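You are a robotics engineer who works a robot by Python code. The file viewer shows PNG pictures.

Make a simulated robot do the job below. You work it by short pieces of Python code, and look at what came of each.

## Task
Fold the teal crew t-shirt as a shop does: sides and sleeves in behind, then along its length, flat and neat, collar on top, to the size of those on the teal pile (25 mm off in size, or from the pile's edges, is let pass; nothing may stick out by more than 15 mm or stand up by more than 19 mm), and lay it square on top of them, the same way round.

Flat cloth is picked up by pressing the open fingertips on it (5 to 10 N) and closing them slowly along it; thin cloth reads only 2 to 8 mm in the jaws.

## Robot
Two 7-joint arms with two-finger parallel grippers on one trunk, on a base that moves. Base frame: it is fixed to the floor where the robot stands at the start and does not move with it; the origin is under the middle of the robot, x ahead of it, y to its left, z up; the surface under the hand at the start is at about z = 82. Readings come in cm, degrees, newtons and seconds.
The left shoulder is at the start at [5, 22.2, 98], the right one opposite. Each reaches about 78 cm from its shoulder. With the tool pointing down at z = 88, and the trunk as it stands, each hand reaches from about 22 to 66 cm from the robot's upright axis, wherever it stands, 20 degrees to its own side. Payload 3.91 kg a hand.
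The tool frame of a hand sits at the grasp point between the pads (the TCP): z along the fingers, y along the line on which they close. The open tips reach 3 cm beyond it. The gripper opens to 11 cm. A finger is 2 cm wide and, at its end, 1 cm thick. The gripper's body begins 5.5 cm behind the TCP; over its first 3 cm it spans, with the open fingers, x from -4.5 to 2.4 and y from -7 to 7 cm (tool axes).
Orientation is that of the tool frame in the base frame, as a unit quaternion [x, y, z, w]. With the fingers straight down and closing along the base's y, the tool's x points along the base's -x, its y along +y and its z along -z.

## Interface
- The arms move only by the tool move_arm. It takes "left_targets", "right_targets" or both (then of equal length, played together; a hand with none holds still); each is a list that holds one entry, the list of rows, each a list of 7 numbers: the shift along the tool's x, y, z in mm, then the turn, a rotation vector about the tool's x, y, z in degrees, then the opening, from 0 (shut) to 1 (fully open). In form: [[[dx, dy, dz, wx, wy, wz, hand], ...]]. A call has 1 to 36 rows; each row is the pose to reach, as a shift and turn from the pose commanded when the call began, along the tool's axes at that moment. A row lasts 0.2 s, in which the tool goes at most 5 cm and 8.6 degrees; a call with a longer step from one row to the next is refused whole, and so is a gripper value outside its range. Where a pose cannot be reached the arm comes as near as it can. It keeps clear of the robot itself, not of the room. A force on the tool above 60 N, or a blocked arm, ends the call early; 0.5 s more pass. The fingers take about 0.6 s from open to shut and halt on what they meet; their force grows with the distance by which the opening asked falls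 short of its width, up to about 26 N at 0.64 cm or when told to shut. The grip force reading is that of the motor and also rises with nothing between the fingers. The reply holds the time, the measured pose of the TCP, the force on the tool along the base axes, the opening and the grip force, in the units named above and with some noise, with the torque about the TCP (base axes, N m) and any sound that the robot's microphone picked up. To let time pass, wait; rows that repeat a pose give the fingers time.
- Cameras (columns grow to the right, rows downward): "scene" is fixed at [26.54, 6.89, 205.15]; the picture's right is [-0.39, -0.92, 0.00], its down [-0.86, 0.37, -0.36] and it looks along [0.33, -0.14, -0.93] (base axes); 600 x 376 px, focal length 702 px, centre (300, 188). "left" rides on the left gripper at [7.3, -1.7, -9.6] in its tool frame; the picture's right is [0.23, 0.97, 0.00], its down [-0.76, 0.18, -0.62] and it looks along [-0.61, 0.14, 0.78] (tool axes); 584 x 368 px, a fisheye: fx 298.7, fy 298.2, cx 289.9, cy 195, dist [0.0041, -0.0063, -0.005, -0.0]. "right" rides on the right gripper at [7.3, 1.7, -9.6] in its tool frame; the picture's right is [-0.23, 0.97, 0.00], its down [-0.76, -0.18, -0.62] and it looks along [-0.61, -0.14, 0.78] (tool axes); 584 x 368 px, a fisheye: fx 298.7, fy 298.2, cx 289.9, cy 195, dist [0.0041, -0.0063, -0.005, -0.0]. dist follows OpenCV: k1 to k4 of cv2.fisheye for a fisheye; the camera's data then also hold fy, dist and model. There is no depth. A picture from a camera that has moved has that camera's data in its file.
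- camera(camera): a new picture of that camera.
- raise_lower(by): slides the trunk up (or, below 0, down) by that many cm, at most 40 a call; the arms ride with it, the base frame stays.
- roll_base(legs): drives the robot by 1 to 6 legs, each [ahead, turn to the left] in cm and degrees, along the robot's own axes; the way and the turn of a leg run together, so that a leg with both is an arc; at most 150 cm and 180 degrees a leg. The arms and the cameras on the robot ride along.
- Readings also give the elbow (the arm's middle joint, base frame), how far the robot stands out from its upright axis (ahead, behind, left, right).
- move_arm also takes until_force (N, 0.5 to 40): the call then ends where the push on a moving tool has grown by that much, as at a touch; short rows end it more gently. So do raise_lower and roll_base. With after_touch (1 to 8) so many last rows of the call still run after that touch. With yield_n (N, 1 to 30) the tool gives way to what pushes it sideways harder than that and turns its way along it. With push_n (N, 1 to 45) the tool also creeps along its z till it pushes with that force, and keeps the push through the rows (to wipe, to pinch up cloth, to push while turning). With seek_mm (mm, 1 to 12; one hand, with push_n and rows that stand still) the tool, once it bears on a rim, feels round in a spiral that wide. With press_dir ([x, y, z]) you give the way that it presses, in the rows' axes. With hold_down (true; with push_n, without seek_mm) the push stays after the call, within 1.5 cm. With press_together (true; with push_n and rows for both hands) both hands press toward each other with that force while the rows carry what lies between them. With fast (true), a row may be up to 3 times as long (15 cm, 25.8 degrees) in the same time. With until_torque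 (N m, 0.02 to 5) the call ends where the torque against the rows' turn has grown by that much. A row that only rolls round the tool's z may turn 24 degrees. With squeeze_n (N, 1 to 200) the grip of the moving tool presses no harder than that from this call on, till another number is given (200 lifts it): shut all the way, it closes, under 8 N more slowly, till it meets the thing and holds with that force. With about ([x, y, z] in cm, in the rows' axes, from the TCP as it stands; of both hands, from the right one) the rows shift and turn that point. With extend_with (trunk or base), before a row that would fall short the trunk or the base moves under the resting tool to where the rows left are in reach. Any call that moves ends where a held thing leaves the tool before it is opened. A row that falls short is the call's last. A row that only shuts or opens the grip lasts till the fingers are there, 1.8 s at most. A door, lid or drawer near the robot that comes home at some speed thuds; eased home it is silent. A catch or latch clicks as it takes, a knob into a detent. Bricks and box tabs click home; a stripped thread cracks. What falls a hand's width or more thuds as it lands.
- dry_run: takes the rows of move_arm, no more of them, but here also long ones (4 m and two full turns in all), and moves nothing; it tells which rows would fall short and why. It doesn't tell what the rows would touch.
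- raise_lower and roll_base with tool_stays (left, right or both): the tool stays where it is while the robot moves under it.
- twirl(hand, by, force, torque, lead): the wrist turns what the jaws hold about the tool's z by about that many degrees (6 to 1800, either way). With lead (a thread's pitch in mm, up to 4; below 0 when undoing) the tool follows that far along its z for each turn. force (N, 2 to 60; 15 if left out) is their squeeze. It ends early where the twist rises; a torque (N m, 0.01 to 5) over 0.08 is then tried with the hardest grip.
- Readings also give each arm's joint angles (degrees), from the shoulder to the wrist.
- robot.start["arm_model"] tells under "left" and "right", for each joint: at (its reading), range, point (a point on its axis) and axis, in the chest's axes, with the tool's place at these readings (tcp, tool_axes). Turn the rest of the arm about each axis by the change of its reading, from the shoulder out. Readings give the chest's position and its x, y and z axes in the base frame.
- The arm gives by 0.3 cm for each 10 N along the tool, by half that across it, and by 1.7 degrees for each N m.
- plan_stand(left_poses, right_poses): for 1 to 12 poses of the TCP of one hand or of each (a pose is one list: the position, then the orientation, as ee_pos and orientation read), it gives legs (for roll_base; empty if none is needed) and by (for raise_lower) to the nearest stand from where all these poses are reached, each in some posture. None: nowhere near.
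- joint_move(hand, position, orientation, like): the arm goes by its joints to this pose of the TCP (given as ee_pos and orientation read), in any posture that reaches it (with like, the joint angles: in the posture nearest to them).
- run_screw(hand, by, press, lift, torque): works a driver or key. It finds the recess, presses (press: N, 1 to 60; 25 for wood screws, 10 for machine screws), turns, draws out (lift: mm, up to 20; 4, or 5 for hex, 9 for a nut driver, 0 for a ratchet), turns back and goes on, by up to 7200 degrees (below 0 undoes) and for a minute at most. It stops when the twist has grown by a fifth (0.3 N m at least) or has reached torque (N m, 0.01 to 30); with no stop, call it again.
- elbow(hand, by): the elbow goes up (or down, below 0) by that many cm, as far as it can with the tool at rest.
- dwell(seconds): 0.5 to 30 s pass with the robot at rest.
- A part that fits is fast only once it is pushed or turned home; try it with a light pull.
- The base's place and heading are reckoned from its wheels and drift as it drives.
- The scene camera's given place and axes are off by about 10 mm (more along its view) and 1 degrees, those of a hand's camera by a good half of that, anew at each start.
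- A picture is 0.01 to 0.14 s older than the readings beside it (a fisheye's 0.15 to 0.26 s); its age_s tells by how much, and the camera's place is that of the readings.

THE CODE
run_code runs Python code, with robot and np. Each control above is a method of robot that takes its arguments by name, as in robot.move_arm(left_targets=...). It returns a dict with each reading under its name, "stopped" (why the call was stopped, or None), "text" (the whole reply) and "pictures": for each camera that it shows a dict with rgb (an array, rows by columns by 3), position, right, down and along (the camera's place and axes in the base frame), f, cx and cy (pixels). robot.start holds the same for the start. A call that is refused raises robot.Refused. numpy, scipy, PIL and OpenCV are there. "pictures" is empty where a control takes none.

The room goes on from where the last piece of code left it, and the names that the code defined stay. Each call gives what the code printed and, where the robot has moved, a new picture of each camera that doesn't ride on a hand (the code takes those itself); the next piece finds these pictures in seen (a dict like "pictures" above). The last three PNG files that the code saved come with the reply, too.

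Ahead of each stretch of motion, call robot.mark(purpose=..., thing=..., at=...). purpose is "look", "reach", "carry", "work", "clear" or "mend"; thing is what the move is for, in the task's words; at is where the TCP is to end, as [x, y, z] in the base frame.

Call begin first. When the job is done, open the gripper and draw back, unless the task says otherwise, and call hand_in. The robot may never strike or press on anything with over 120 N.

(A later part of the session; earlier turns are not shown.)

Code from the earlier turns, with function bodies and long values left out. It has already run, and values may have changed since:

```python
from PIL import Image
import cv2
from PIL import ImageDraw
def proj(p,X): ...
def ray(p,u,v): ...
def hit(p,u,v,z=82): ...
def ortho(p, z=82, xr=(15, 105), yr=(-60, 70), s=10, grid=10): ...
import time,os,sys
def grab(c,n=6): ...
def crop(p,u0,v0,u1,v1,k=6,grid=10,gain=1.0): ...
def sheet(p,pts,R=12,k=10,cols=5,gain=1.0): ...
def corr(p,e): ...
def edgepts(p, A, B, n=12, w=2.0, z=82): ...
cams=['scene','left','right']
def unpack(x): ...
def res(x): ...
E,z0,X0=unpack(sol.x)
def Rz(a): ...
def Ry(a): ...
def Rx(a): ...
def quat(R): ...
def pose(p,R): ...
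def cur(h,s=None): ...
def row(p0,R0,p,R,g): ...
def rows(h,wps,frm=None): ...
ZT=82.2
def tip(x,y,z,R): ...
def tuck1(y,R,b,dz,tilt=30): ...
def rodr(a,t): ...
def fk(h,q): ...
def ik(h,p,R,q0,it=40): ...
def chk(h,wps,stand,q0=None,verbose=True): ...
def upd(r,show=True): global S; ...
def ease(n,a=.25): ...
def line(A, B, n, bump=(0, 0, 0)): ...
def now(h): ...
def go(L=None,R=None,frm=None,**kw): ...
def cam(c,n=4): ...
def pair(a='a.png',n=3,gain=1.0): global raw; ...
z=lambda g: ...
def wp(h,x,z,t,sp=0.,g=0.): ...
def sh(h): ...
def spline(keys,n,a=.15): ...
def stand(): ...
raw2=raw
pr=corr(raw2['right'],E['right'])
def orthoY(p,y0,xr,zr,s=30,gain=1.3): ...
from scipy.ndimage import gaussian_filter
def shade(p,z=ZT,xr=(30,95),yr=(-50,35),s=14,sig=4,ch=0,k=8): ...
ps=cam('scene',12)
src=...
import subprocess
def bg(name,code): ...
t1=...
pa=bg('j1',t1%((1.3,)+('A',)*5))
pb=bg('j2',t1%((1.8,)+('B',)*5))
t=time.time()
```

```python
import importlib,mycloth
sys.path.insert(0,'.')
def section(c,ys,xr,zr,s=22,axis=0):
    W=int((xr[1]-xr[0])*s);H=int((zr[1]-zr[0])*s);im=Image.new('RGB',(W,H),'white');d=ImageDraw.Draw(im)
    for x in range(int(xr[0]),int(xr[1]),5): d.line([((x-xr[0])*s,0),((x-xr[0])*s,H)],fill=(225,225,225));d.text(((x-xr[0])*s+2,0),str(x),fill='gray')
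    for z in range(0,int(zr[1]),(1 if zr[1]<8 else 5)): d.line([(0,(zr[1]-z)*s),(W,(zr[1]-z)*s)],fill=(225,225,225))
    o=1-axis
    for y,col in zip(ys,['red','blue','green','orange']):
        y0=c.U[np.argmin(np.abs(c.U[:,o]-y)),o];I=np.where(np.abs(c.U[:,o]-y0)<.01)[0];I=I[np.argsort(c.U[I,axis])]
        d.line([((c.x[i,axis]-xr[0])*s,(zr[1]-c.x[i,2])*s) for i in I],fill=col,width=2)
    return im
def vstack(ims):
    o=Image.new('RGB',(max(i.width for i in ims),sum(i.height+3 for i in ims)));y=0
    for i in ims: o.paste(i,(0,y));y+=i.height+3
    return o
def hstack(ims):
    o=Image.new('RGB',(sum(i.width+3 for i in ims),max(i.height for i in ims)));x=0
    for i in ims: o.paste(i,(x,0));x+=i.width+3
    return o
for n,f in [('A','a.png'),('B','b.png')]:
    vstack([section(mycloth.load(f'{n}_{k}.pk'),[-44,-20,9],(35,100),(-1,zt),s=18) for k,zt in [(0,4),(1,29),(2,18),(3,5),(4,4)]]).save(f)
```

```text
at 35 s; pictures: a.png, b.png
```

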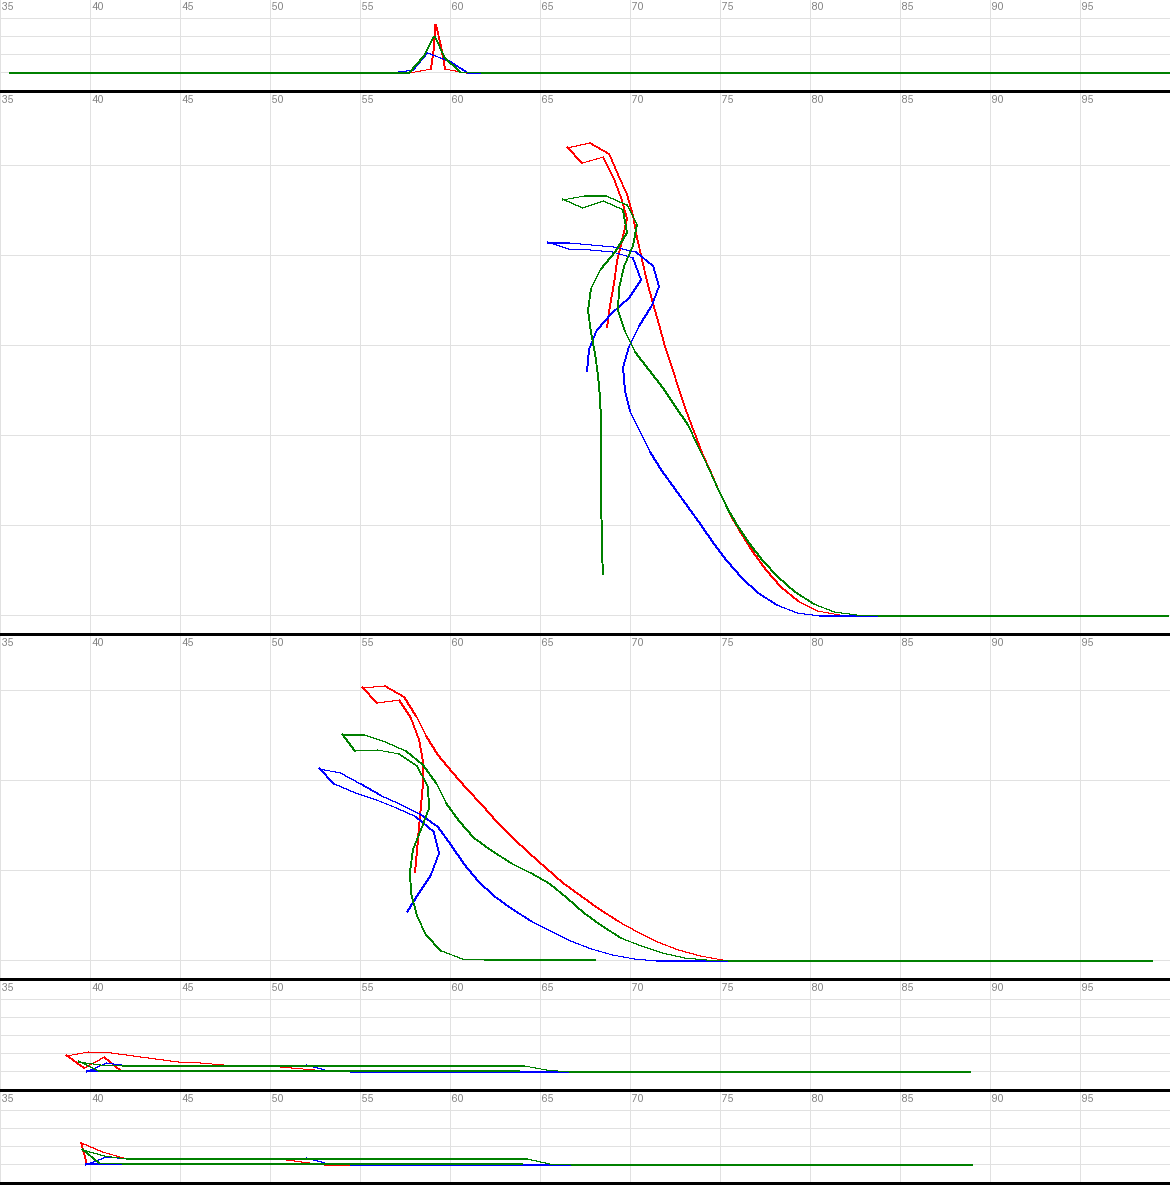

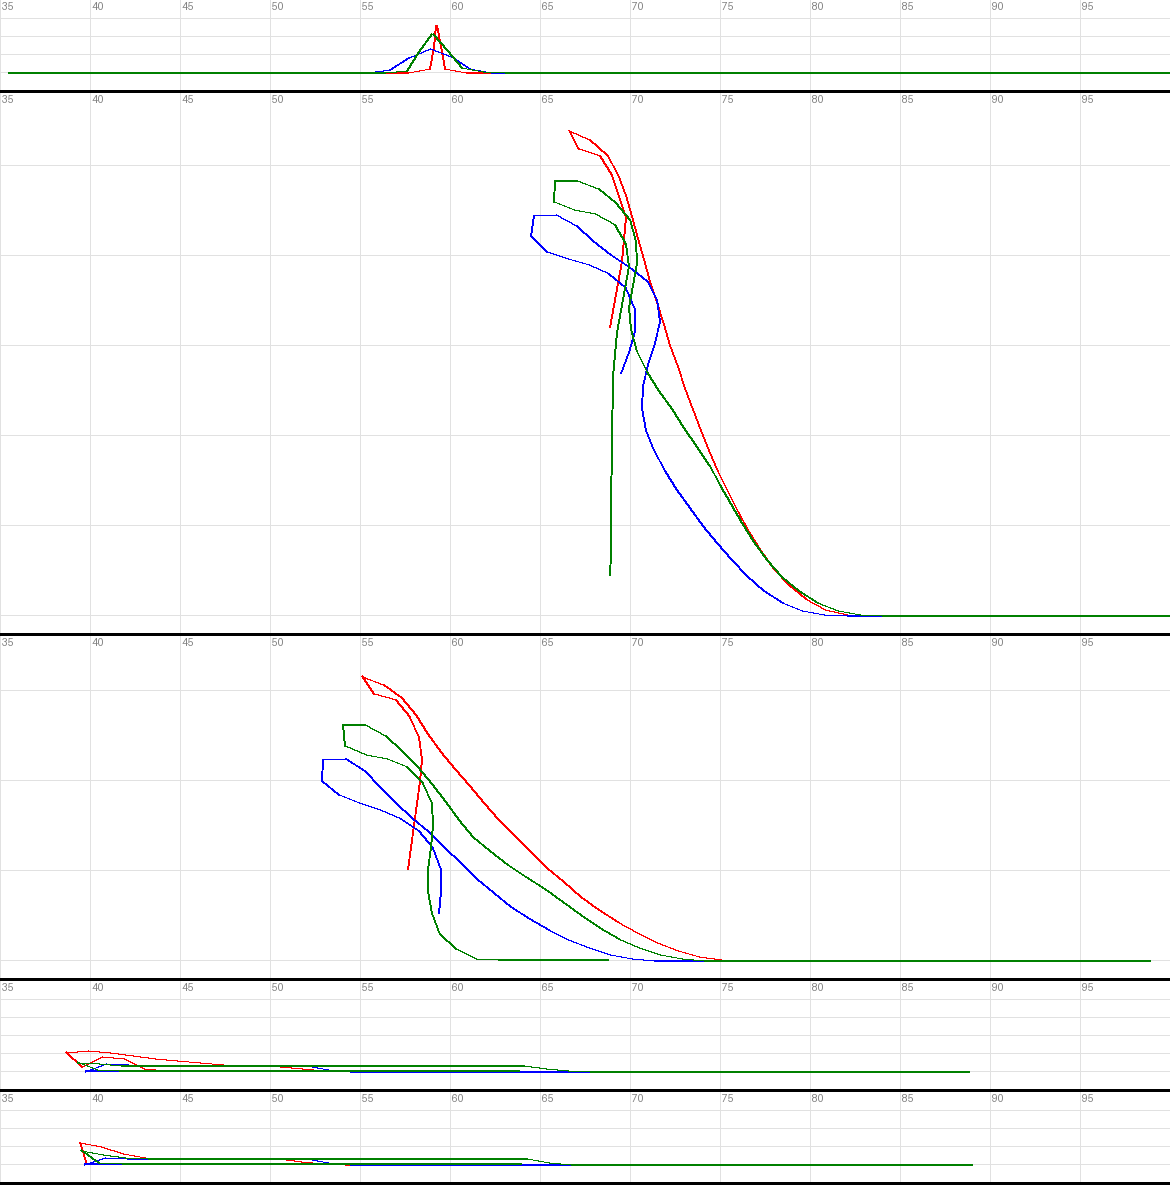

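```python
src2=src.replace("Lc=2500,shear=.4","Lc=10000,shear=1.").replace("s.dt=4e-4","s.dt=1.8e-4")
src2=src2.replace("r=[];cc=[];v=[];k=0","r=[];cc=[];v=[];k=0;sc=[]").replace("r+=[k]*4;k+=1","r+=[k]*4;k+=1;sc.append(np.sqrt(A)/np.linalg.norm(e0))")
src2=src2.replace("s.K=(Q.T@Q*981*c**3).tocsr()","s.Q=Q;s.Qt=(Q.T*981*c**3).tocsr();s.sc=np.array(sc)")
src2=src2.replace("            y=x+v*(dt*.25)","""            if it%3==0:
                q=s.Q@(x+v*.0015);th=2*np.arcsin(np.clip(np.sqrt(dot(q,q))*s.sc/2,1e-4,.97));Fb=s.Qt@(q*np.minimum(th/np.sin(th),2.5)[:,None])
            y=x+v*(dt*.2)""").replace("-s.K@(x+v*.004)","-Fb").replace("it%12==0","it%24==0").replace("it%48==0","it%96==0")
src2=src2.replace("def move(s,keys,dur,axis=1,a=.2,t0=None):","def move(s,keys,dur,axis=1,a=.2,spread=None):").replace("return P+Q[i,:3]+s.off@M[i].T","return P+Q[i,:3]+s.off@M[i].T+(0 if spread is None else (1-2*s.hand)[:,None]*np.array(spread)*min(1,Q[i,2]/1.2))")
open('mycloth.py','w').write(src2);importlib.reload(mycloth)
t1='''
c=Cloth(c=%s);sp_=(0,.2,0)
c.pinch([(59.1,19.4),(59.1,-41.5)],0);save(c,'%s_0.pk')
c.move([(0,0,0,0),(1.3,0,4,-3),(9.8,0,26,-20)],2.2,spread=sp_);c.hold(.6);save(c,'%s_1.pk')
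keys=[(69,26,20),(67.8,22.6,21),(63.5,20.6,22),(57.5,15.0,25),(53.2,10.3,27),(48.8,8.0,28),(44,3.6,30),(41,1.3,30)]
K=[(x-59.2,0,z,-t) for x,z,t in keys]
c.move(K[:4],2.,spread=sp_);c.hold(.4);save(c,'%s_2.pk');c.move(K[3:],2.8,spread=sp_);save(c,'%s_3.pk');c.run(.6);save(c,'%s_4.pk')
'''
def wait(ps,T=280):
    t=time.time()
    while time.time()-t<T and any(p.poll() is None for p in ps): time.sleep(.5)
    print(open('j1.log').read(),open('j2.log').read())
wait([bg('j1',t1%((1.3,)+('A',)*5)),bg('j2',t1%((1.9,)+('B',)*5))])
for n,f in [('A','a.png'),('B','b.png')]:
    vstack([section(mycloth.load(f'{n}_{k}.pk'),[-44,-20,9],(35,100),(-1,zt),s=18) for k,zt in [(0,4),(1,29),(2,18),(3,5),(4,4)]]).save(f)
```

```text
Traceback (most recent call last):
  File "code22", line 9, in <module>
    open('mycloth.py','w').write(src2);importlib.reload(mycloth)
                                       ~~~~~~~~~~~~~~~~^^^^^^^^^
ImportError: module mycloth not in sys.modules
at 35 s; pictures: none, as the robot has not moved
```

```python
import pickle,types
class _C: pass
class _U(pickle.Unpickler):
    def find_class(s,m,n): return _C if n=='Cloth' else super().find_class(m,n)
ld=lambda f:_U(open(f,'rb')).load()
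t1='''
c=Cloth(c=%s);sp_=(0,.2,0)
c.pinch([(59.1,19.4),(59.1,-41.5)],0);save(c,'%s_0.pk')
c.move([(0,0,0,0),(1.3,0,4,-3),(9.8,0,26,-20)],2.2,spread=sp_);c.hold(.6);save(c,'%s_1.pk')
keys=[(69,26,20),(67.8,22.6,21),(63.5,20.6,22),(57.5,15.0,25),(53.2,10.3,27),(48.8,8.0,28),(44,3.6,30),(41,1.3,30)]
K=[(x-59.2,0,z,-t) for x,z,t in keys]
c.move(K[:4],2.,spread=sp_);c.hold(.4);save(c,'%s_2.pk');c.move(K[3:],2.8,spread=sp_);save(c,'%s_3.pk');c.run(.6);save(c,'%s_4.pk')
'''
def wait(ps,T=280):
    t=time.time()
    while time.time()-t<T and any(p.poll() is None for p in ps): time.sleep(.5)
    print(open('j1.log').read(),open('j2.log').read())
wait([bg('j1',t1%((1.3,)+('A',)*5)),bg('j2',t1%((1.9,)+('B',)*5))])
for n,f in [('A','a.png'),('B','b.png')]:
    vstack([section(ld(f'{n}_{k}.pk'),[-44,-20,9],(35,100),(-1,zt),s=18) for k,zt in [(0,4),(1,29),(2,18),(3,5),(4,4)]]).save(f)
```

```text
done 27.557467222213745
 done 26.85640263557434
at 35 s; pictures: a.png, b.png
```

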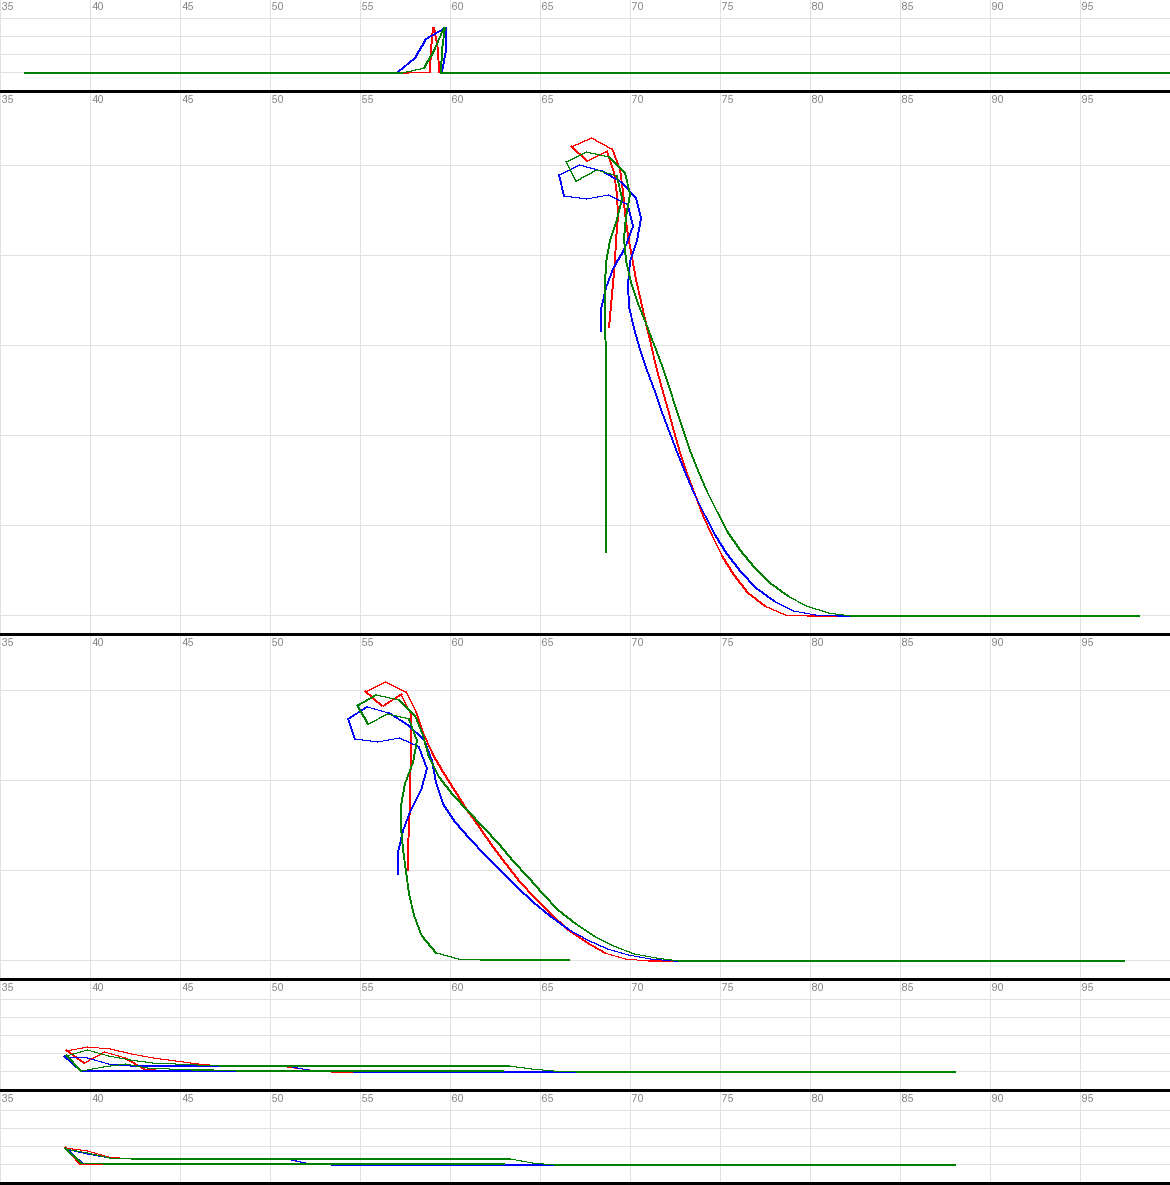

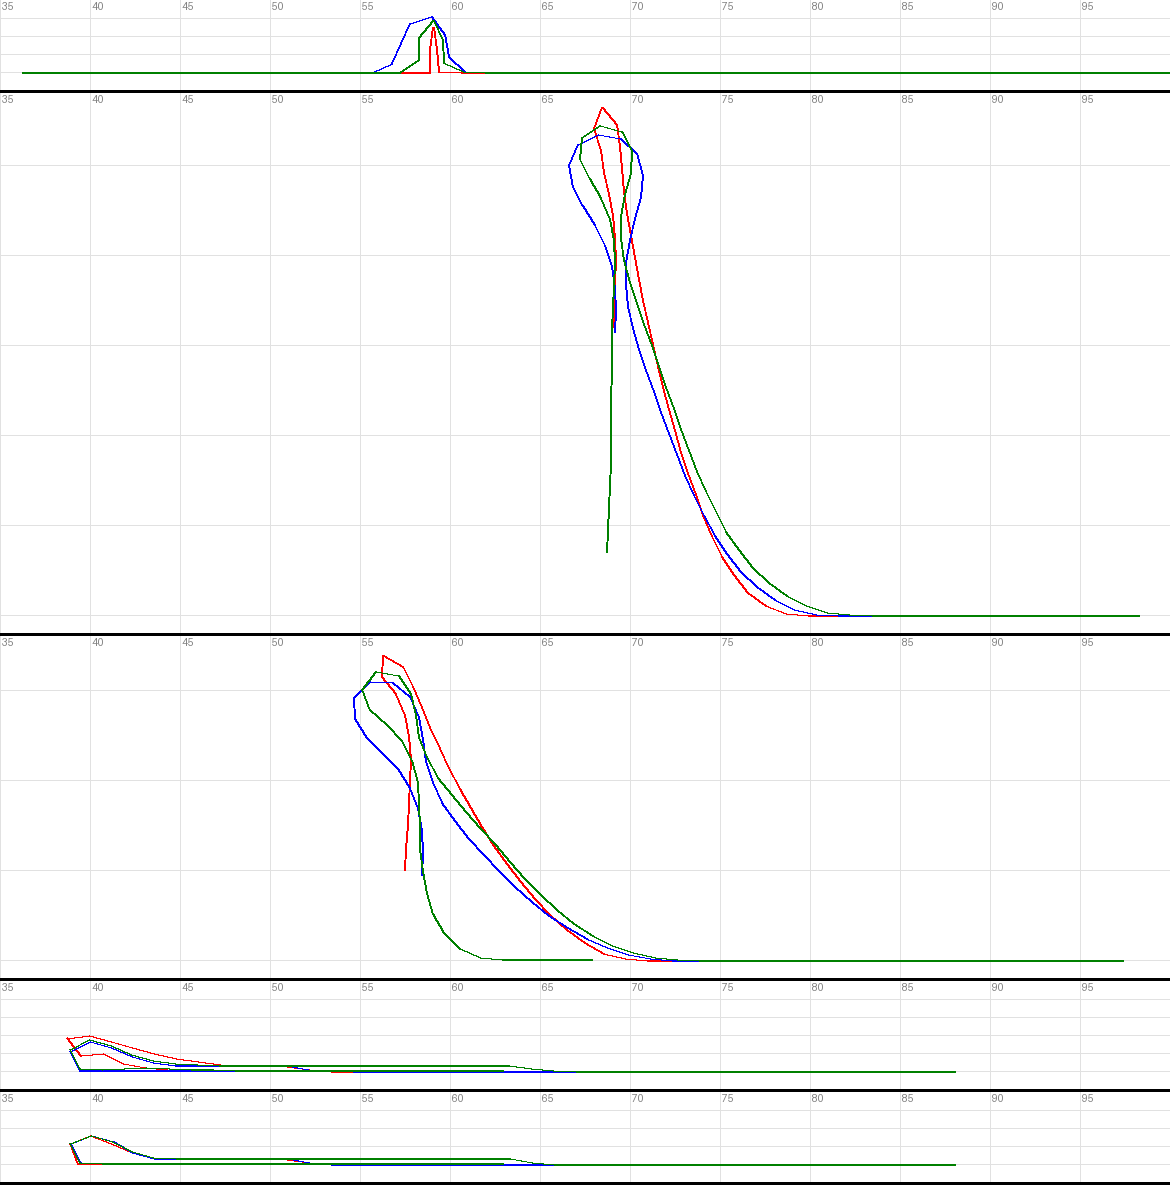

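```python
wait([bg('j1',t1%((1.5,)+('A',)*5))])
c=ld('A_4.pk');i=np.argmin(np.hypot(c.U[:,0]-24.75,c.U[:,1]+20));print(c.x[i],c.x[:,0].min())
t2='''
c=load('A_4.pk');i=np.argmin(np.hypot(c.U[:,0]-24.75,c.U[:,1]+20));c.x[:,0]+=76.1-c.x[i,0];sp_=(0,.2,0);nm='%s'
c.pinch([(64.8,19.4),(64.8,-41.5)],0)
keys=%s
K=[(x-64.8,0,z,t) for x,z,t in keys]
c.move([(0,0,0,0),(-2,0,3.5,0),(-12,0,14,0),K[0]],2.6,spread=sp_);c.hold(.6);save(c,nm+'_1.pk')
c.move(K[:4],2.2,spread=sp_);save(c,nm+'_2.pk');c.move(K[3:6],1.4,spread=sp_);save(c,nm+'_3.pk');c.move(K[5:],1.4,spread=sp_);save(c,nm+'_4.pk');c.run(.6);save(c,nm+'_5.pk')
'''
kA=[(38,24.5,0),(39,22.2,0),(43.5,20.6,4),(51.5,11.2,12),(53.3,9.2,14),(58.5,7.6,18),(62.5,3.8,22),(64.7,1.3,25)]
kB=[(40,24.5,0),(41,22.2,0),(45,20.6,0),(53,11.2,0),(54.5,9.2,0),(59.5,7.6,8),(63,3.8,18),(64.7,1.3,25)]
wait([bg('j1',t2%('C',kA)),bg('j2',t2%('D',kB))])
for n,f in [('C','a.png'),('D','b.png')]:
    vstack([hstack([section(ld(f'{n}_{k}.pk'),[-44,-20,9,-3.5],(33,70),(-1,zt),s=18) for k in ks]) for ks,zt in [((1,2),29),((3,4),12),((5,),4)]]).save(f)
```

```text
done 25.37462329864502
 done 26.85640263557434

[ 75.71 -20.49   0.  ] 38.66624782811389
done 35.74997520446777
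 done 35.21760416030884
at 35 s; pictures: a.png, b.png
```

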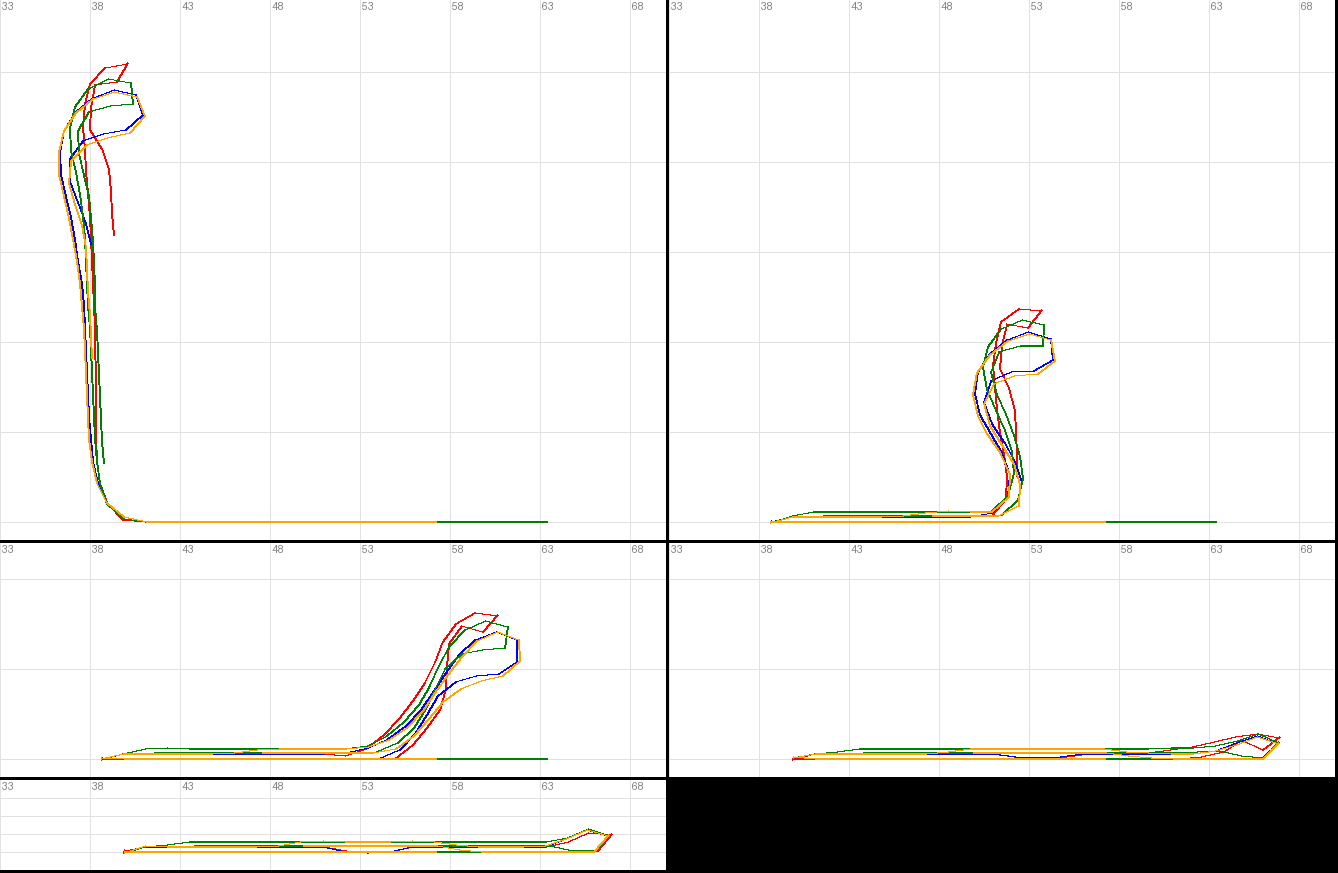

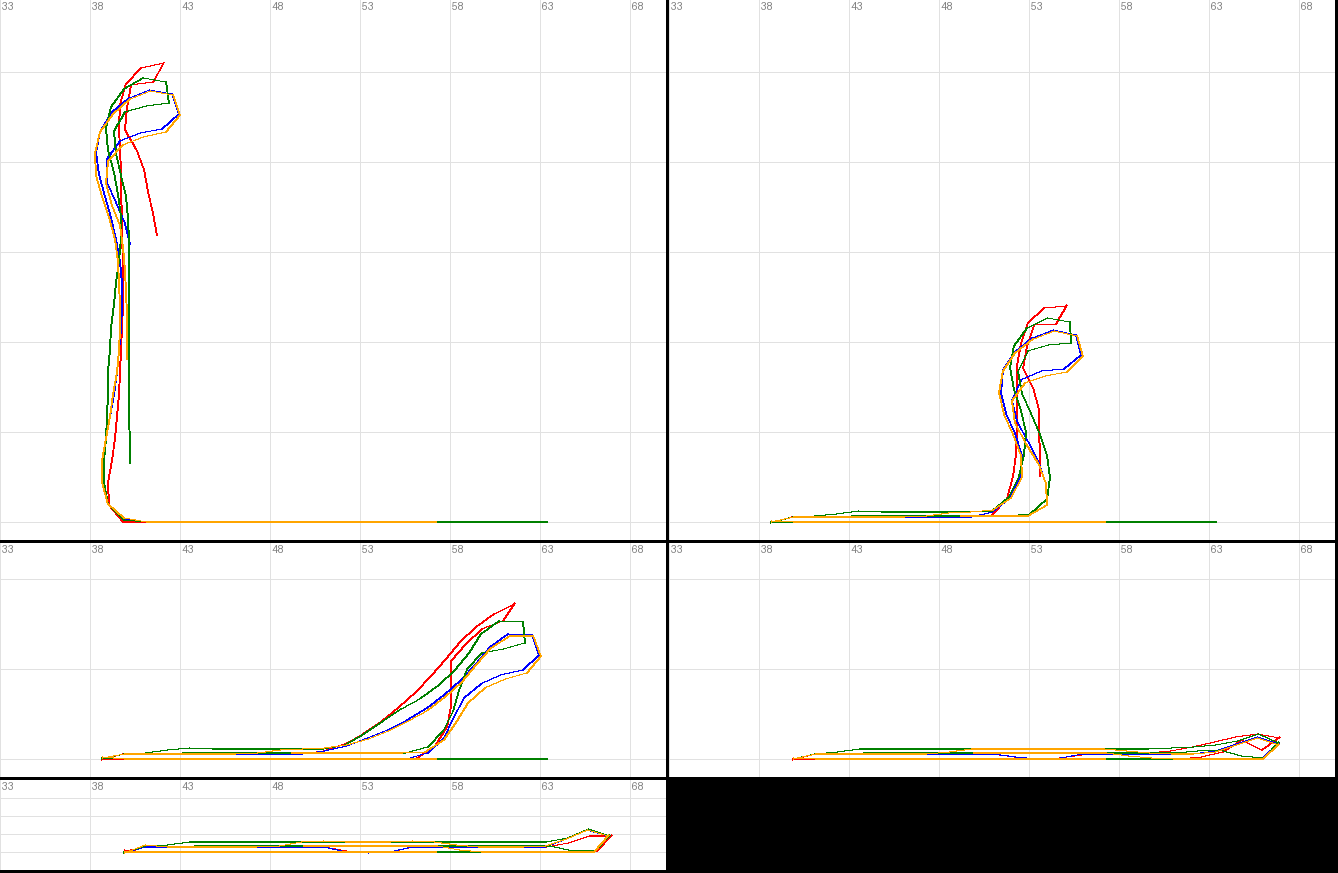

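```python
src3=src2.replace("sg*(.2+x[I,2]*0)","sg*(.17+np.minimum(x[I,2],.65))")
src3=src3.replace("        s.P=np.array([[p[0]","""        for k,p in enumerate(pts):
            I=np.where((np.abs(s.x[:,o]-p[o])<1.0)&(np.abs(x00[:,ax]-p[ax])<w/2-s.h/2))[0];I=np.setdiff1d(I,s.fix);s.fix=np.r_[s.fix,I];s.hand=np.r_[s.hand,[k]*len(I)].astype(int)
        s.P=np.array([[p[0]""").replace("x=s.x;s.g=[];","x=s.x;x00=x.copy();s.g=[];")
open('mycloth.py','w').write(src3)
t3='''
c=load('C_5.pk');nm='%s';u=%s;xa,xb=c.x[:,0].min(),c.x[:,0].max();ym=%s
c.pinch([(xb-u,ym),(xa+u,ym)],1,w=%s);save(c,nm+'_0.pk')
c.move([(0,0,0,0),(0,0,20,0),(0,0,36,0)],2.5,axis=0);c.hold(1.5);save(c,nm+'_1.pk')
c.move([(0,0,36,0),(0,-1,32.5,0),(0,-7,30.5,5),(0,-20,17,20),(0,-33,4.5,30),(0,-36,1.5,30)],4,axis=0);save(c,nm+'_2.pk');c.run(.8);save(c,nm+'_3.pk')
'''
def render(c,view,xr,yr,s=12,mask=None):
    # painter's view; colour by part
    X=c.x;a,b,dp={'top':(-X[:,1],X[:,0],X[:,2]),'py':(X[:,0],X[:,2],X[:,1]),'px':(-X[:,1],X[:,2],-X[:,0])}[view]
    im=Image.new('RGB',(int((xr[1]-xr[0])*s),int((yr[1]-yr[0])*s)),'white');d=ImageDraw.Draw(im)
    T=c.T;n=np.cross(X[T[:,1]]-X[T[:,0]],X[T[:,2]]-X[T[:,0]]);n/=np.linalg.norm(n,axis=1)[:,None]+1e-9
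    Ld={'top':[.3,.4,.85],'py':[.4,.85,.3],'px':[-.85,.3,.4]}[view];sh_=.35+.65*np.abs(n@np.array(Ld));Uc=c.U[T].mean(1)
    for t in np.argsort(dp[T].mean(1)):
        if mask is not None and not mask(Uc[t]): continue
        col=np.array([255,120,120] if Uc[t,0]<-13.2 else [120,160,255] if Uc[t,0]>13.2 else [90,220,190] if Uc[t,1]>-9 else [220,220,120])*sh_[t]
        d.polygon([((a[i]-xr[0])*s,(yr[1]-b[i])*s) for i in T[t]],fill=tuple(int(v) for v in col))
    return im
def hmap(c,xr,yr,s=12,zmax=4):
    X=c.x;im=Image.new('RGB',(int((xr[1]-xr[0])*s),int((yr[1]-yr[0])*s)),'white');d=ImageDraw.Draw(im);zt=X[c.T,2].mean(1)
    cm=cv2.applyColorMap(np.arange(256,dtype=np.uint8)[None],cv2.COLORMAP_JET)[0,:,::-1]
    for t in np.argsort(zt): d.polygon([((-X[i,1]-xr[0])*s,(yr[1]-X[i,0])*s) for i in c.T[t]],fill=tuple(int(v) for v in cm[int(np.clip(zt[t]/zmax,0,1)*255)]))
    d.text((2,2),'max %.1f  x %.1f..%.1f y %.1f..%.1f'%(X[:,2].max(),X[:,0].min(),X[:,0].max(),X[:,1].min(),X[:,1].max()),fill='black')
    return im
def showF1(n):
    c1=ld(n+'_1.pk');c3=ld(n+'_3.pk');nb=lambda U:not(abs(U[0])<13.2 and U[1]>-9);y0=-c3.x[:,1].max()-2
    return hstack([render(c1,'py',(36,71),(0,41),9,nb),render(c1,'px',(0,18),(0,41),9),render(c3,'top',(y0,y0+40),(33,74),9,nb),hmap(c3,(y0,y0+40),(33,74),9)])
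wait([bg('j1',t3%('E',3.5,-9.3,5.4)),bg('j2',t3%('G',7,-9.3,5.4))])
vstack([showF1('E'),showF1('G')]).save('a.png')
```

```text
done 36.27382779121399
 done 40.20637917518616
at 35 s; pictures: a.png
```

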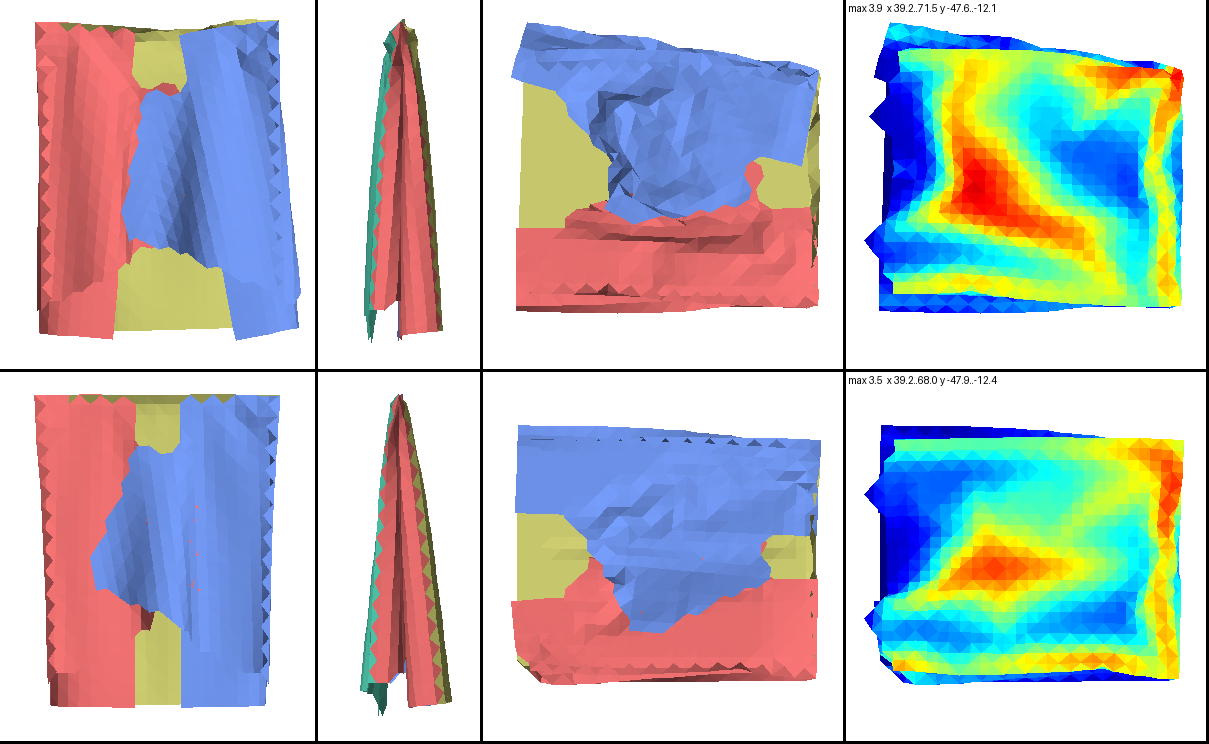

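```python
t4='''
c=load('C_5.pk');nm='%s';u=%s;xa,xb=c.x[:,0].min(),c.x[:,0].max();H=%s
c.pinch([(xb-u,-29.5),(xa+u,-29.5)],1)
c.move([(0,0,0,0),(0,13,14,0)],1.5,axis=0);c.hold(.3);save(c,nm+'_0.pk')
c.move([(0,13,14,0),(0,12.5,12,0),(0,8,10.3,5),(0,2,4,20),(0,-.5,1.3,25)],2,axis=0);c.run(.5);save(c,nm+'_1.pk')
i=np.argmin(np.hypot(c.U[:,0],c.U[:,1]+9.3));ym=c.x[i,1];j=np.argmin(np.hypot(c.U[:,0],c.U[:,1]+44));yh=c.x[j,1];print(ym,yh)
c.pinch([(xb-u,ym),(xa+u,ym)],1);D=yh-32-ym
c.move([(0,0,0,0),(0,-3,H*.6,0),(0,-10,H,5),(0,-16,H,10)],2,axis=0);save(c,nm+'_2.pk')
c.move([(0,-16,H,10),(0,-22,H*.85,15),(0,D+4,4,25),(0,D,1.5,30)],2.2,axis=0);c.run(.8);save(c,nm+'_3.pk')
'''
wait([bg('j1',t4%('H',6.5,9)),bg('j2',t4%('I',6.5,15))])
def showX(n):
    c3=ld(n+'_3.pk');nb=lambda U:not(abs(U[0])<13.2 and U[1]>-9);y0=-c3.x[:,1].max()-2
    return hstack([vstack([section(ld(n+f'_{k}.pk'),[0,-7,-20,20],(-50,15),(-1,zt),s=9,axis=1) for k,zt in [(0,17),(1,4),(2,18)]]),render(c3,'top',(y0,y0+42),(33,74),9,nb),hmap(c3,(y0,y0+42),(33,74),9)])
vstack([showX('H'),showX('I')]).save('a.png')
```

```text
-12.599967427180363 -20.107833679428246
done 49.60001492500305
 -12.599967427180363 -20.107833679428246
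done 48.81153631210327
at 35 s; pictures: a.png
```

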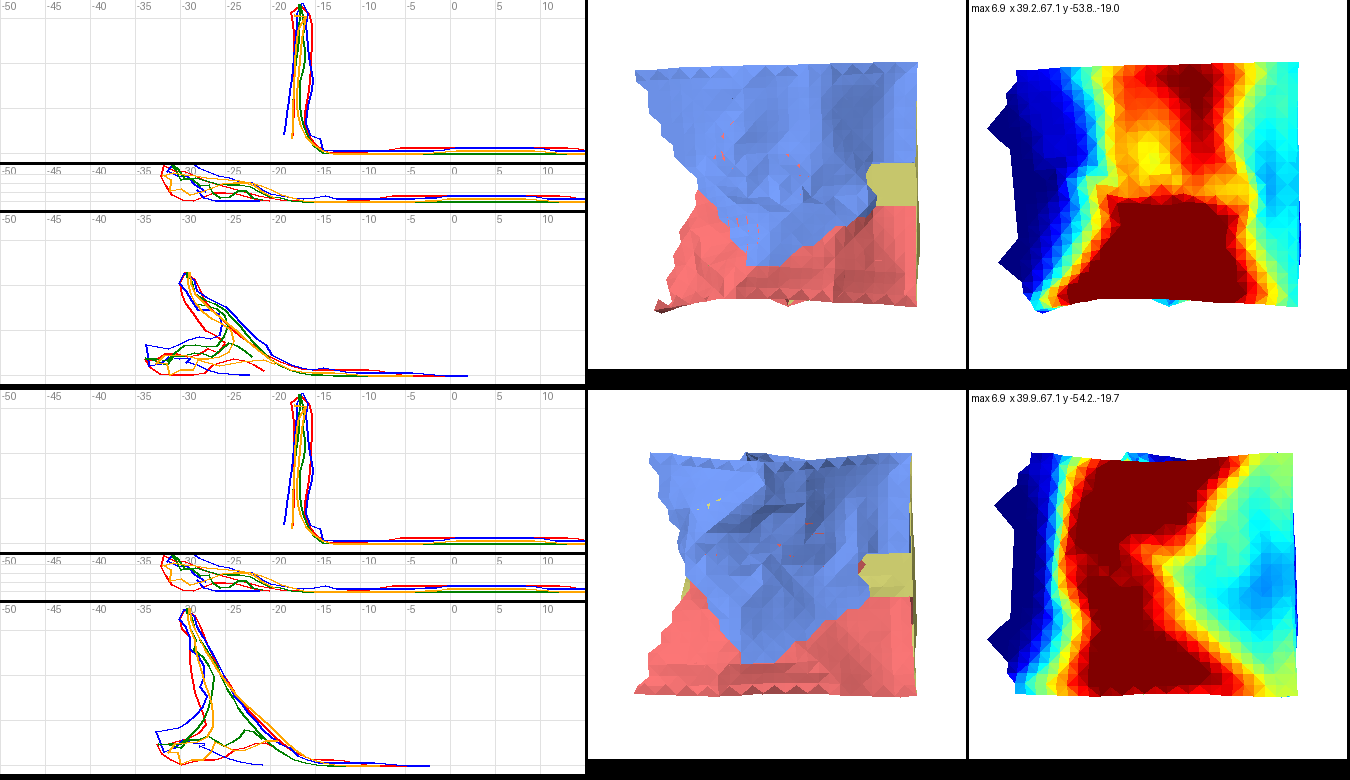

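```python
wait([bg('j1',t3%('E',8.5,-9.3,5.4)),bg('j2',t3%('G',8.5,-9.3,10.5))])
wait([bg('j1',t3%('J',10,-9.3,5.4)),bg('j2',t3%('K',10,-8.5,10.5))])
vstack([showF1('E'),showF1('G')]).save('a.png');vstack([showF1('J'),showF1('K')]).save('b.png')
```

```text
done 37.295435428619385
 done 35.95537734031677

done 35.8975305557251
 done 38.39278435707092
at 35 s; pictures: a.png, b.png
```

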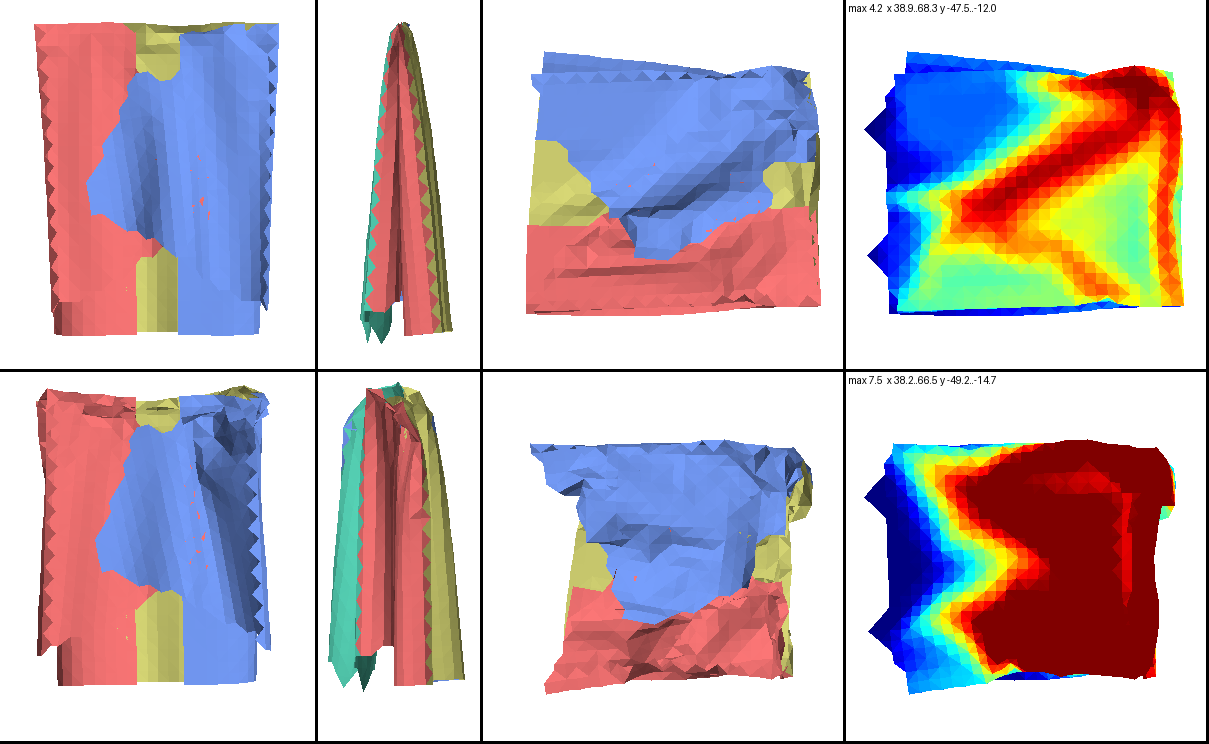

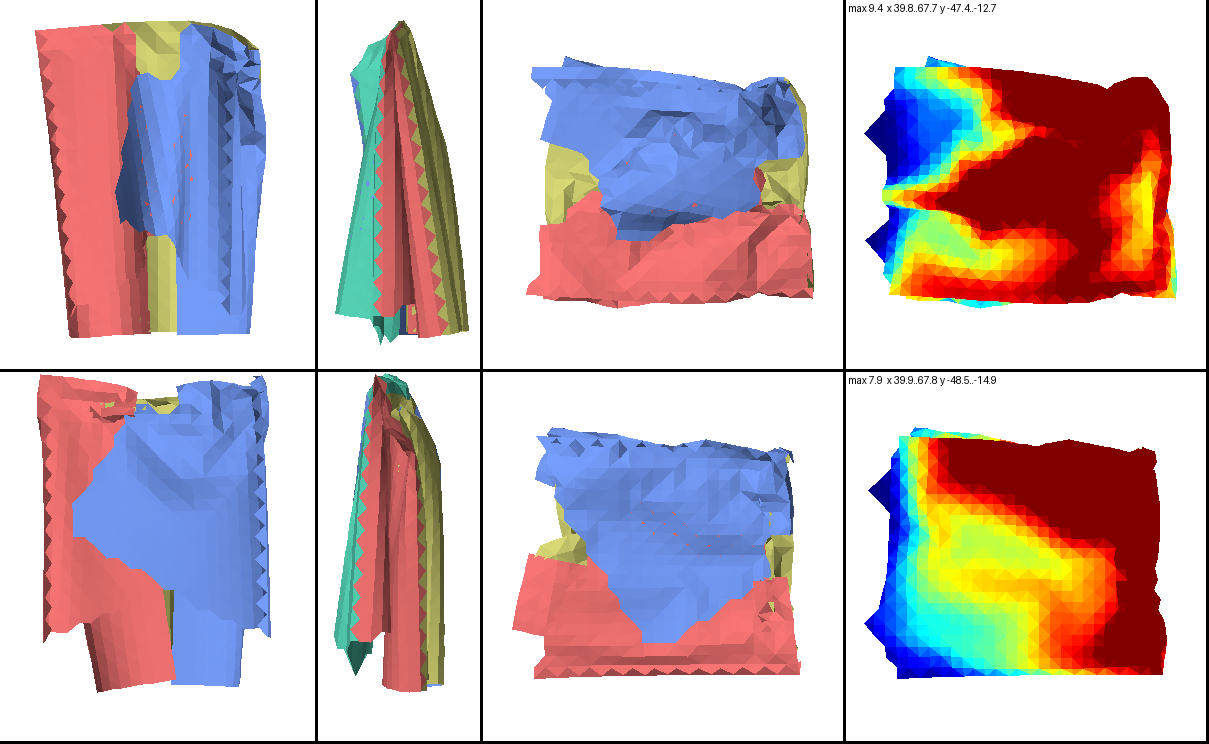

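```python
keys2=[(39,24.5,0),(40,22.2,0),(44.5,20.6,-2),(52,11.3,-8),(53.7,9.3,-10),(59,7.7,-15),(62.7,3.9,-21),(64.7,1.3,-25)]
allk=[(64.8,5,0),(64.8,0,0),(52,14,0)]+keys2+[(66.4,2.8,-20),(67.5,4.5,-12),(67.5,7,-3)]
for b in [12,13.5,15]:
  for hd in [8,12]:
    for cz in [104,109,114]:
        st=(b,0.3+(b-4.9)*np.sin(np.radians((hd+8)/2)),hd,cz)
        print(np.round(st,1),[round(float(chk(h,[wp(h,*k,.2) for k in allk],st,verbose=False)[0]),1) for h in ['left','right']])
for h in ['left','right']: chk(h,[wp(h,*k,.2) for k in allk],(14,1.6,8,114))
```

```text
[ 12.    1.3   8.  104. ] [-1.8, -11.5]
[ 12.    1.3   8.  109. ] [-2.0, -9.1]
[ 12.    1.3   8.  114. ] [-2.5, 7.7]
[ 12.    1.5  12.  104. ] [-9.9, -15.0]
[ 12.    1.5  12.  109. ] [-12.6, -5.9]
[ 12.    1.5  12.  114. ] [-13.5, 7.3]
[ 13.5   1.5   8.  104. ] [-0.4, -12.6]
[ 13.5   1.5   8.  109. ] [-0.7, -6.1]
[ 13.5   1.5   8.  114. ] [-88.4, 7.0]
[ 13.5   1.8  12.  104. ] [-1.9, -17.0]
[ 13.5   1.8  12.  109. ] [-2.1, -2.9]
[ 13.5   1.8  12.  114. ] [-18.1, 8.9]
[ 15.    1.7   8.  104. ] [10.0, -13.8]
[ 15.    1.7   8.  109. ] [13.4, -3.3]
[ 15.    1.7   8.  114. ] [9.0, 7.1]
[ 15.    2.1  12.  104. ] [-0.6, -0.9]
[ 15.    2.1  12.  109. ] [-85.9, 1.2]
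[ 15.    2.1  12.  114. ] [-77.4, 10.4]
l [65.2 19.8 90.2] [  98.   19. -114.   72.  -75.   73.  -49.] err 0.0 elb [ 43.  36. 117.] mg 33 j3
l [65.2 19.8 85.2] [  93.   18. -116.   69.  -78.   68.  -50.] err 0.0 elb [ 43.  36. 115.] mg 31 j3
l [52.4 19.8 99.2] [ 115.   36. -112.  110.  -73.   77.  -30.] err 0.0 elb [ 37.  43. 124.] mg 34 j4
l [ 39.4  19.8 109.7] [ 134.   47. -102.  131.  -54.   87.  -18.] err 0.0 elb [ 29.  47. 129.] mg 13 j4
l [ 40.4  19.8 107.4] [ 131.   46. -104.  131.  -58.   85.  -18.] err 0.0 elb [ 30.  47. 128.] mg 13 j4
l [ 45.   19.8 105.8] [ 126.   42. -107.  122.  -62.   84.  -24.] err 0.0 elb [ 32.  45. 127.] mg 22 j4
l [52.82 19.8  96.47] [ 110.   32. -114.  102.  -69.   79.  -35.] err 0.0 elb [ 38.  42. 122.] mg 33 j3
l [54.62 19.8  94.45] [ 107.   29. -114.   96.  -68.   79.  -39.] err 0.0 elb [ 40.  41. 121.] mg 33 j3
l [60.18 19.8  92.8 ] [ 101.   20. -114.   73.  -64.   86.  -51.] err 0.0 elb [ 43.  36. 119.] mg 29 j6
l [64.18 19.8  88.9 ] [  92.    7. -117.   44.  -59.   92.  -66.] err 0.0 elb [ 45.  30. 114.] mg 23 j6
l [66.37 19.8  86.22] [  85.   -4. -120.   19.  -57.   99.  -77.] err 1.0 elb [ 45.  25. 110.] mg 16 j6
l [67.83 19.8  87.82] [  85.   -7. -121.   12.  -58.   98.  -80.] err 0.4 elb [ 45.  23. 110.] mg 10 j4
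l [68.52 19.8  89.63] [  93.    2. -121.   35.  -59.   87.  -70.] err 0.0 elb [ 45.  28. 114.] mg 25 j2
l [68.06 19.8  92.2 ] [ 101.   11. -121.   57.  -62.   76.  -60.] err 0.0 elb [ 44.  32. 119.] mg 26 j3
r [ 64.4 -41.5  90.2] [ 103.   72. -117.   79.  -83.   77.  -77.] err 0.0 elb [ 37. -46. 116.] mg 30 j3
r [ 64.4 -41.5  85.2] [  96.   70. -119.   76.  -82.   69.  -78.] err 0.0 elb [ 38. -45. 114.] mg 28 j3
r [ 51.6 -41.5  99.2] [ 115.   98. -104.  110.  -90.  101.  -70.] err 0.0 elb [ 24. -49. 113.] mg 14 j6
r [ 38.6 -41.5 109.7] [ 66. 127. -46. 124. -64. 102. -77.] err 0.0 elb [ 11. -46. 122.] mg 13 j6
r [ 39.6 -41.5 107.4] [ 61. 128. -48. 125. -66.  94. -78.] err 0.0 elb [ 11. -46. 123.] mg 19 j4
r [ 44.2 -41.5 105.8] [ 48. 120. -42. 119. -67.  91. -75.] err 0.0 elb [ 17. -47. 124.] mg 24 j6
r [ 52.02 -41.5   96.47] [ 31.  95. -32. 104. -83.  95. -71.] err 0.0 elb [ 27. -49. 116.] mg 20 j6
r [ 53.82 -41.5   94.45] [ 34.  87. -33.  98. -90. 101. -71.] err 0.0 elb [ 29. -49. 113.] mg 14 j6
r [ 59.38 -41.5   92.8 ] [ 61.  72. -57.  79. -96. 108. -77.] err 0.0 elb [ 36. -46. 110.] mg 7 j6
r [ 63.38 -41.5   88.9 ] [ 75.  60. -80.  57. -93. 104. -85.] err 0.0 elb [ 42. -42. 110.] mg 11 j6
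r [ 65.57 -41.5   86.22] [ 79.  48. -94.  36. -86. 102. -94.] err 0.0 elb [ 46. -37. 110.] mg 13 j6
r [ 67.03 -41.5   87.82] [  84.   50. -101.   39.  -81.   97.  -93.] err 0.0 elb [ 45. -38. 112.] mg 18 j6
r [ 67.72 -41.5   89.63] [  89.   56. -102.   51.  -82.   91.  -88.] err 0.0 elb [ 43. -41. 113.] mg 24 j6
r [ 67.26 -41.5   92.2 ] [  94.   66. -101.   67.  -85.   86.  -82.] err 0.0 elb [ 40. -44. 114.] mg 29 j6
at 35 s; pictures: none, as the robot has not moved
```

```python
keys2=[(39.3,24.5,3),(40.2,22.2,3),(44.5,20.6,0),(52,11.3,-5),(53.7,9.3,-7),(59,7.7,-11),(62.7,3.9,-17),(64.7,1.3,-21)]
rel2=[(64.9,1.5,-21),(65.3,1.9,-20),(65.9,2.4,-17),(66.6,3.1,-14),(67.3,4.2,-10),(67.5,5.8,-5),(67,7.5,0)]
allk=[(64.8,5,0),(64.8,0,0),(52,14,0)]+keys2+rel2
for b in [13.5,14.5]:
  for hd in [2,5,8]:
    for cz in [114,118]:
        st=(b,0.3+(b-4.9)*np.sin(np.radians((hd+8)/2)),hd,cz)
        print(np.round(st,1),[round(float(chk(h,[wp(h,*k,.2) for k in allk],st,verbose=False)[0]),1) for h in ['left','right']])
```

```text
[ 13.5   1.    2.  114. ] [7.1, -0.2]
[ 13.5   1.    2.  118. ] [3.5, 4.7]
[ 13.5   1.3   5.  114. ] [9.5, 5.9]
[ 13.5   1.3   5.  118. ] [6.0, 9.0]
[ 13.5   1.5   8.  114. ] [5.8, 10.3]
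[ 13.5   1.5   8.  118. ] [-0.9, 14.1]
[ 14.5   1.1   2.  114. ] [5.3, 1.1]
[ 14.5   1.1   2.  118. ] [1.6, 6.0]
[ 14.5   1.4   5.  114. ] [7.6, 8.9]
[ 14.5   1.4   5.  118. ] [4.0, 10.9]
[ 14.5   1.6   8.  114. ] [10.0, 11.0]
[ 14.5   1.6   8.  118. ] [6.5, 14.0]
at 35 s; pictures: none, as the robot has not moved
```

```python
robot.mark(purpose='reach',thing='teal t-shirt, far fold line at shoulder and hem',at=[65.2,19.6,85.2])
upd(robot.roll_base(legs=[[9.5,0]]))
go(*[line(now(h),wp(h,64.8,4.5,0,0,.5),6) for h in ['left','right']])
raw3={c:grab(c,4) for c in cams}
ortho(corr(raw3['left'],E['left']),z=ZT+.2,xr=(35,90),yr=(5,40),s=16,grid=5).save('b.png')
ortho(corr(raw3['right'],E['right']),z=ZT+.2,xr=(35,90),yr=(-62,-27),s=16,grid=5).save('c.png')
r=robot.dry_run(**{h+'_targets':rows(h,[wp(h,*k,.2) for k in allk[1:]]) for h in ['left','right']});print(r['text'])
```

```text
t 36.7 stopped None base [13.85, 1.45, 7.9] chest [14.23, 1.56, 113.76]
  left [52.66, 21.1, 94.2] z-axis [ 0.  0. -1.] F [-0.5, 0.7, -1.2] w 5.55 gf 0.0 q [110.3, 37.4, -115.8, 110.7, -79.3, 72.4, -29.8]
  right [51.88, -40.24, 94.19] z-axis [ 0.  0. -1.] F [-0.6, -0.1, 1.4] w 5.55 gf 0.1 q [110.1, 98.0, -109.1, 112.2, -92.2, 91.6, -67.5]
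t 38.3 stopped None base [13.89, 1.45, 7.9] chest [14.22, 1.57, 113.76]
  left [65.22, 19.58, 89.69] z-axis [-0.  0. -1.] F [-3.1, 1.5, 0.2] w 5.55 gf 0.0 q [97.4, 19.7, -112.8, 72.4, -76.8, 73.1, -48.5]
  right [64.42, -41.28, 89.73] z-axis [ 0.  0. -1.] F [-0.1, 1.1, 0.9] w 5.55 gf 0.0 q [99.1, 72.9, -111.8, 79.4, -84.7, 77.5, -76.7]
   ["left joints allow a turn about the tool's z of: [120.0, -230.0]", "right joints allow a turn about the tool's z of: [250.0, -90.0]"]
every row is in reach
at 38 s; pictures: scene, b.png, c.png
```

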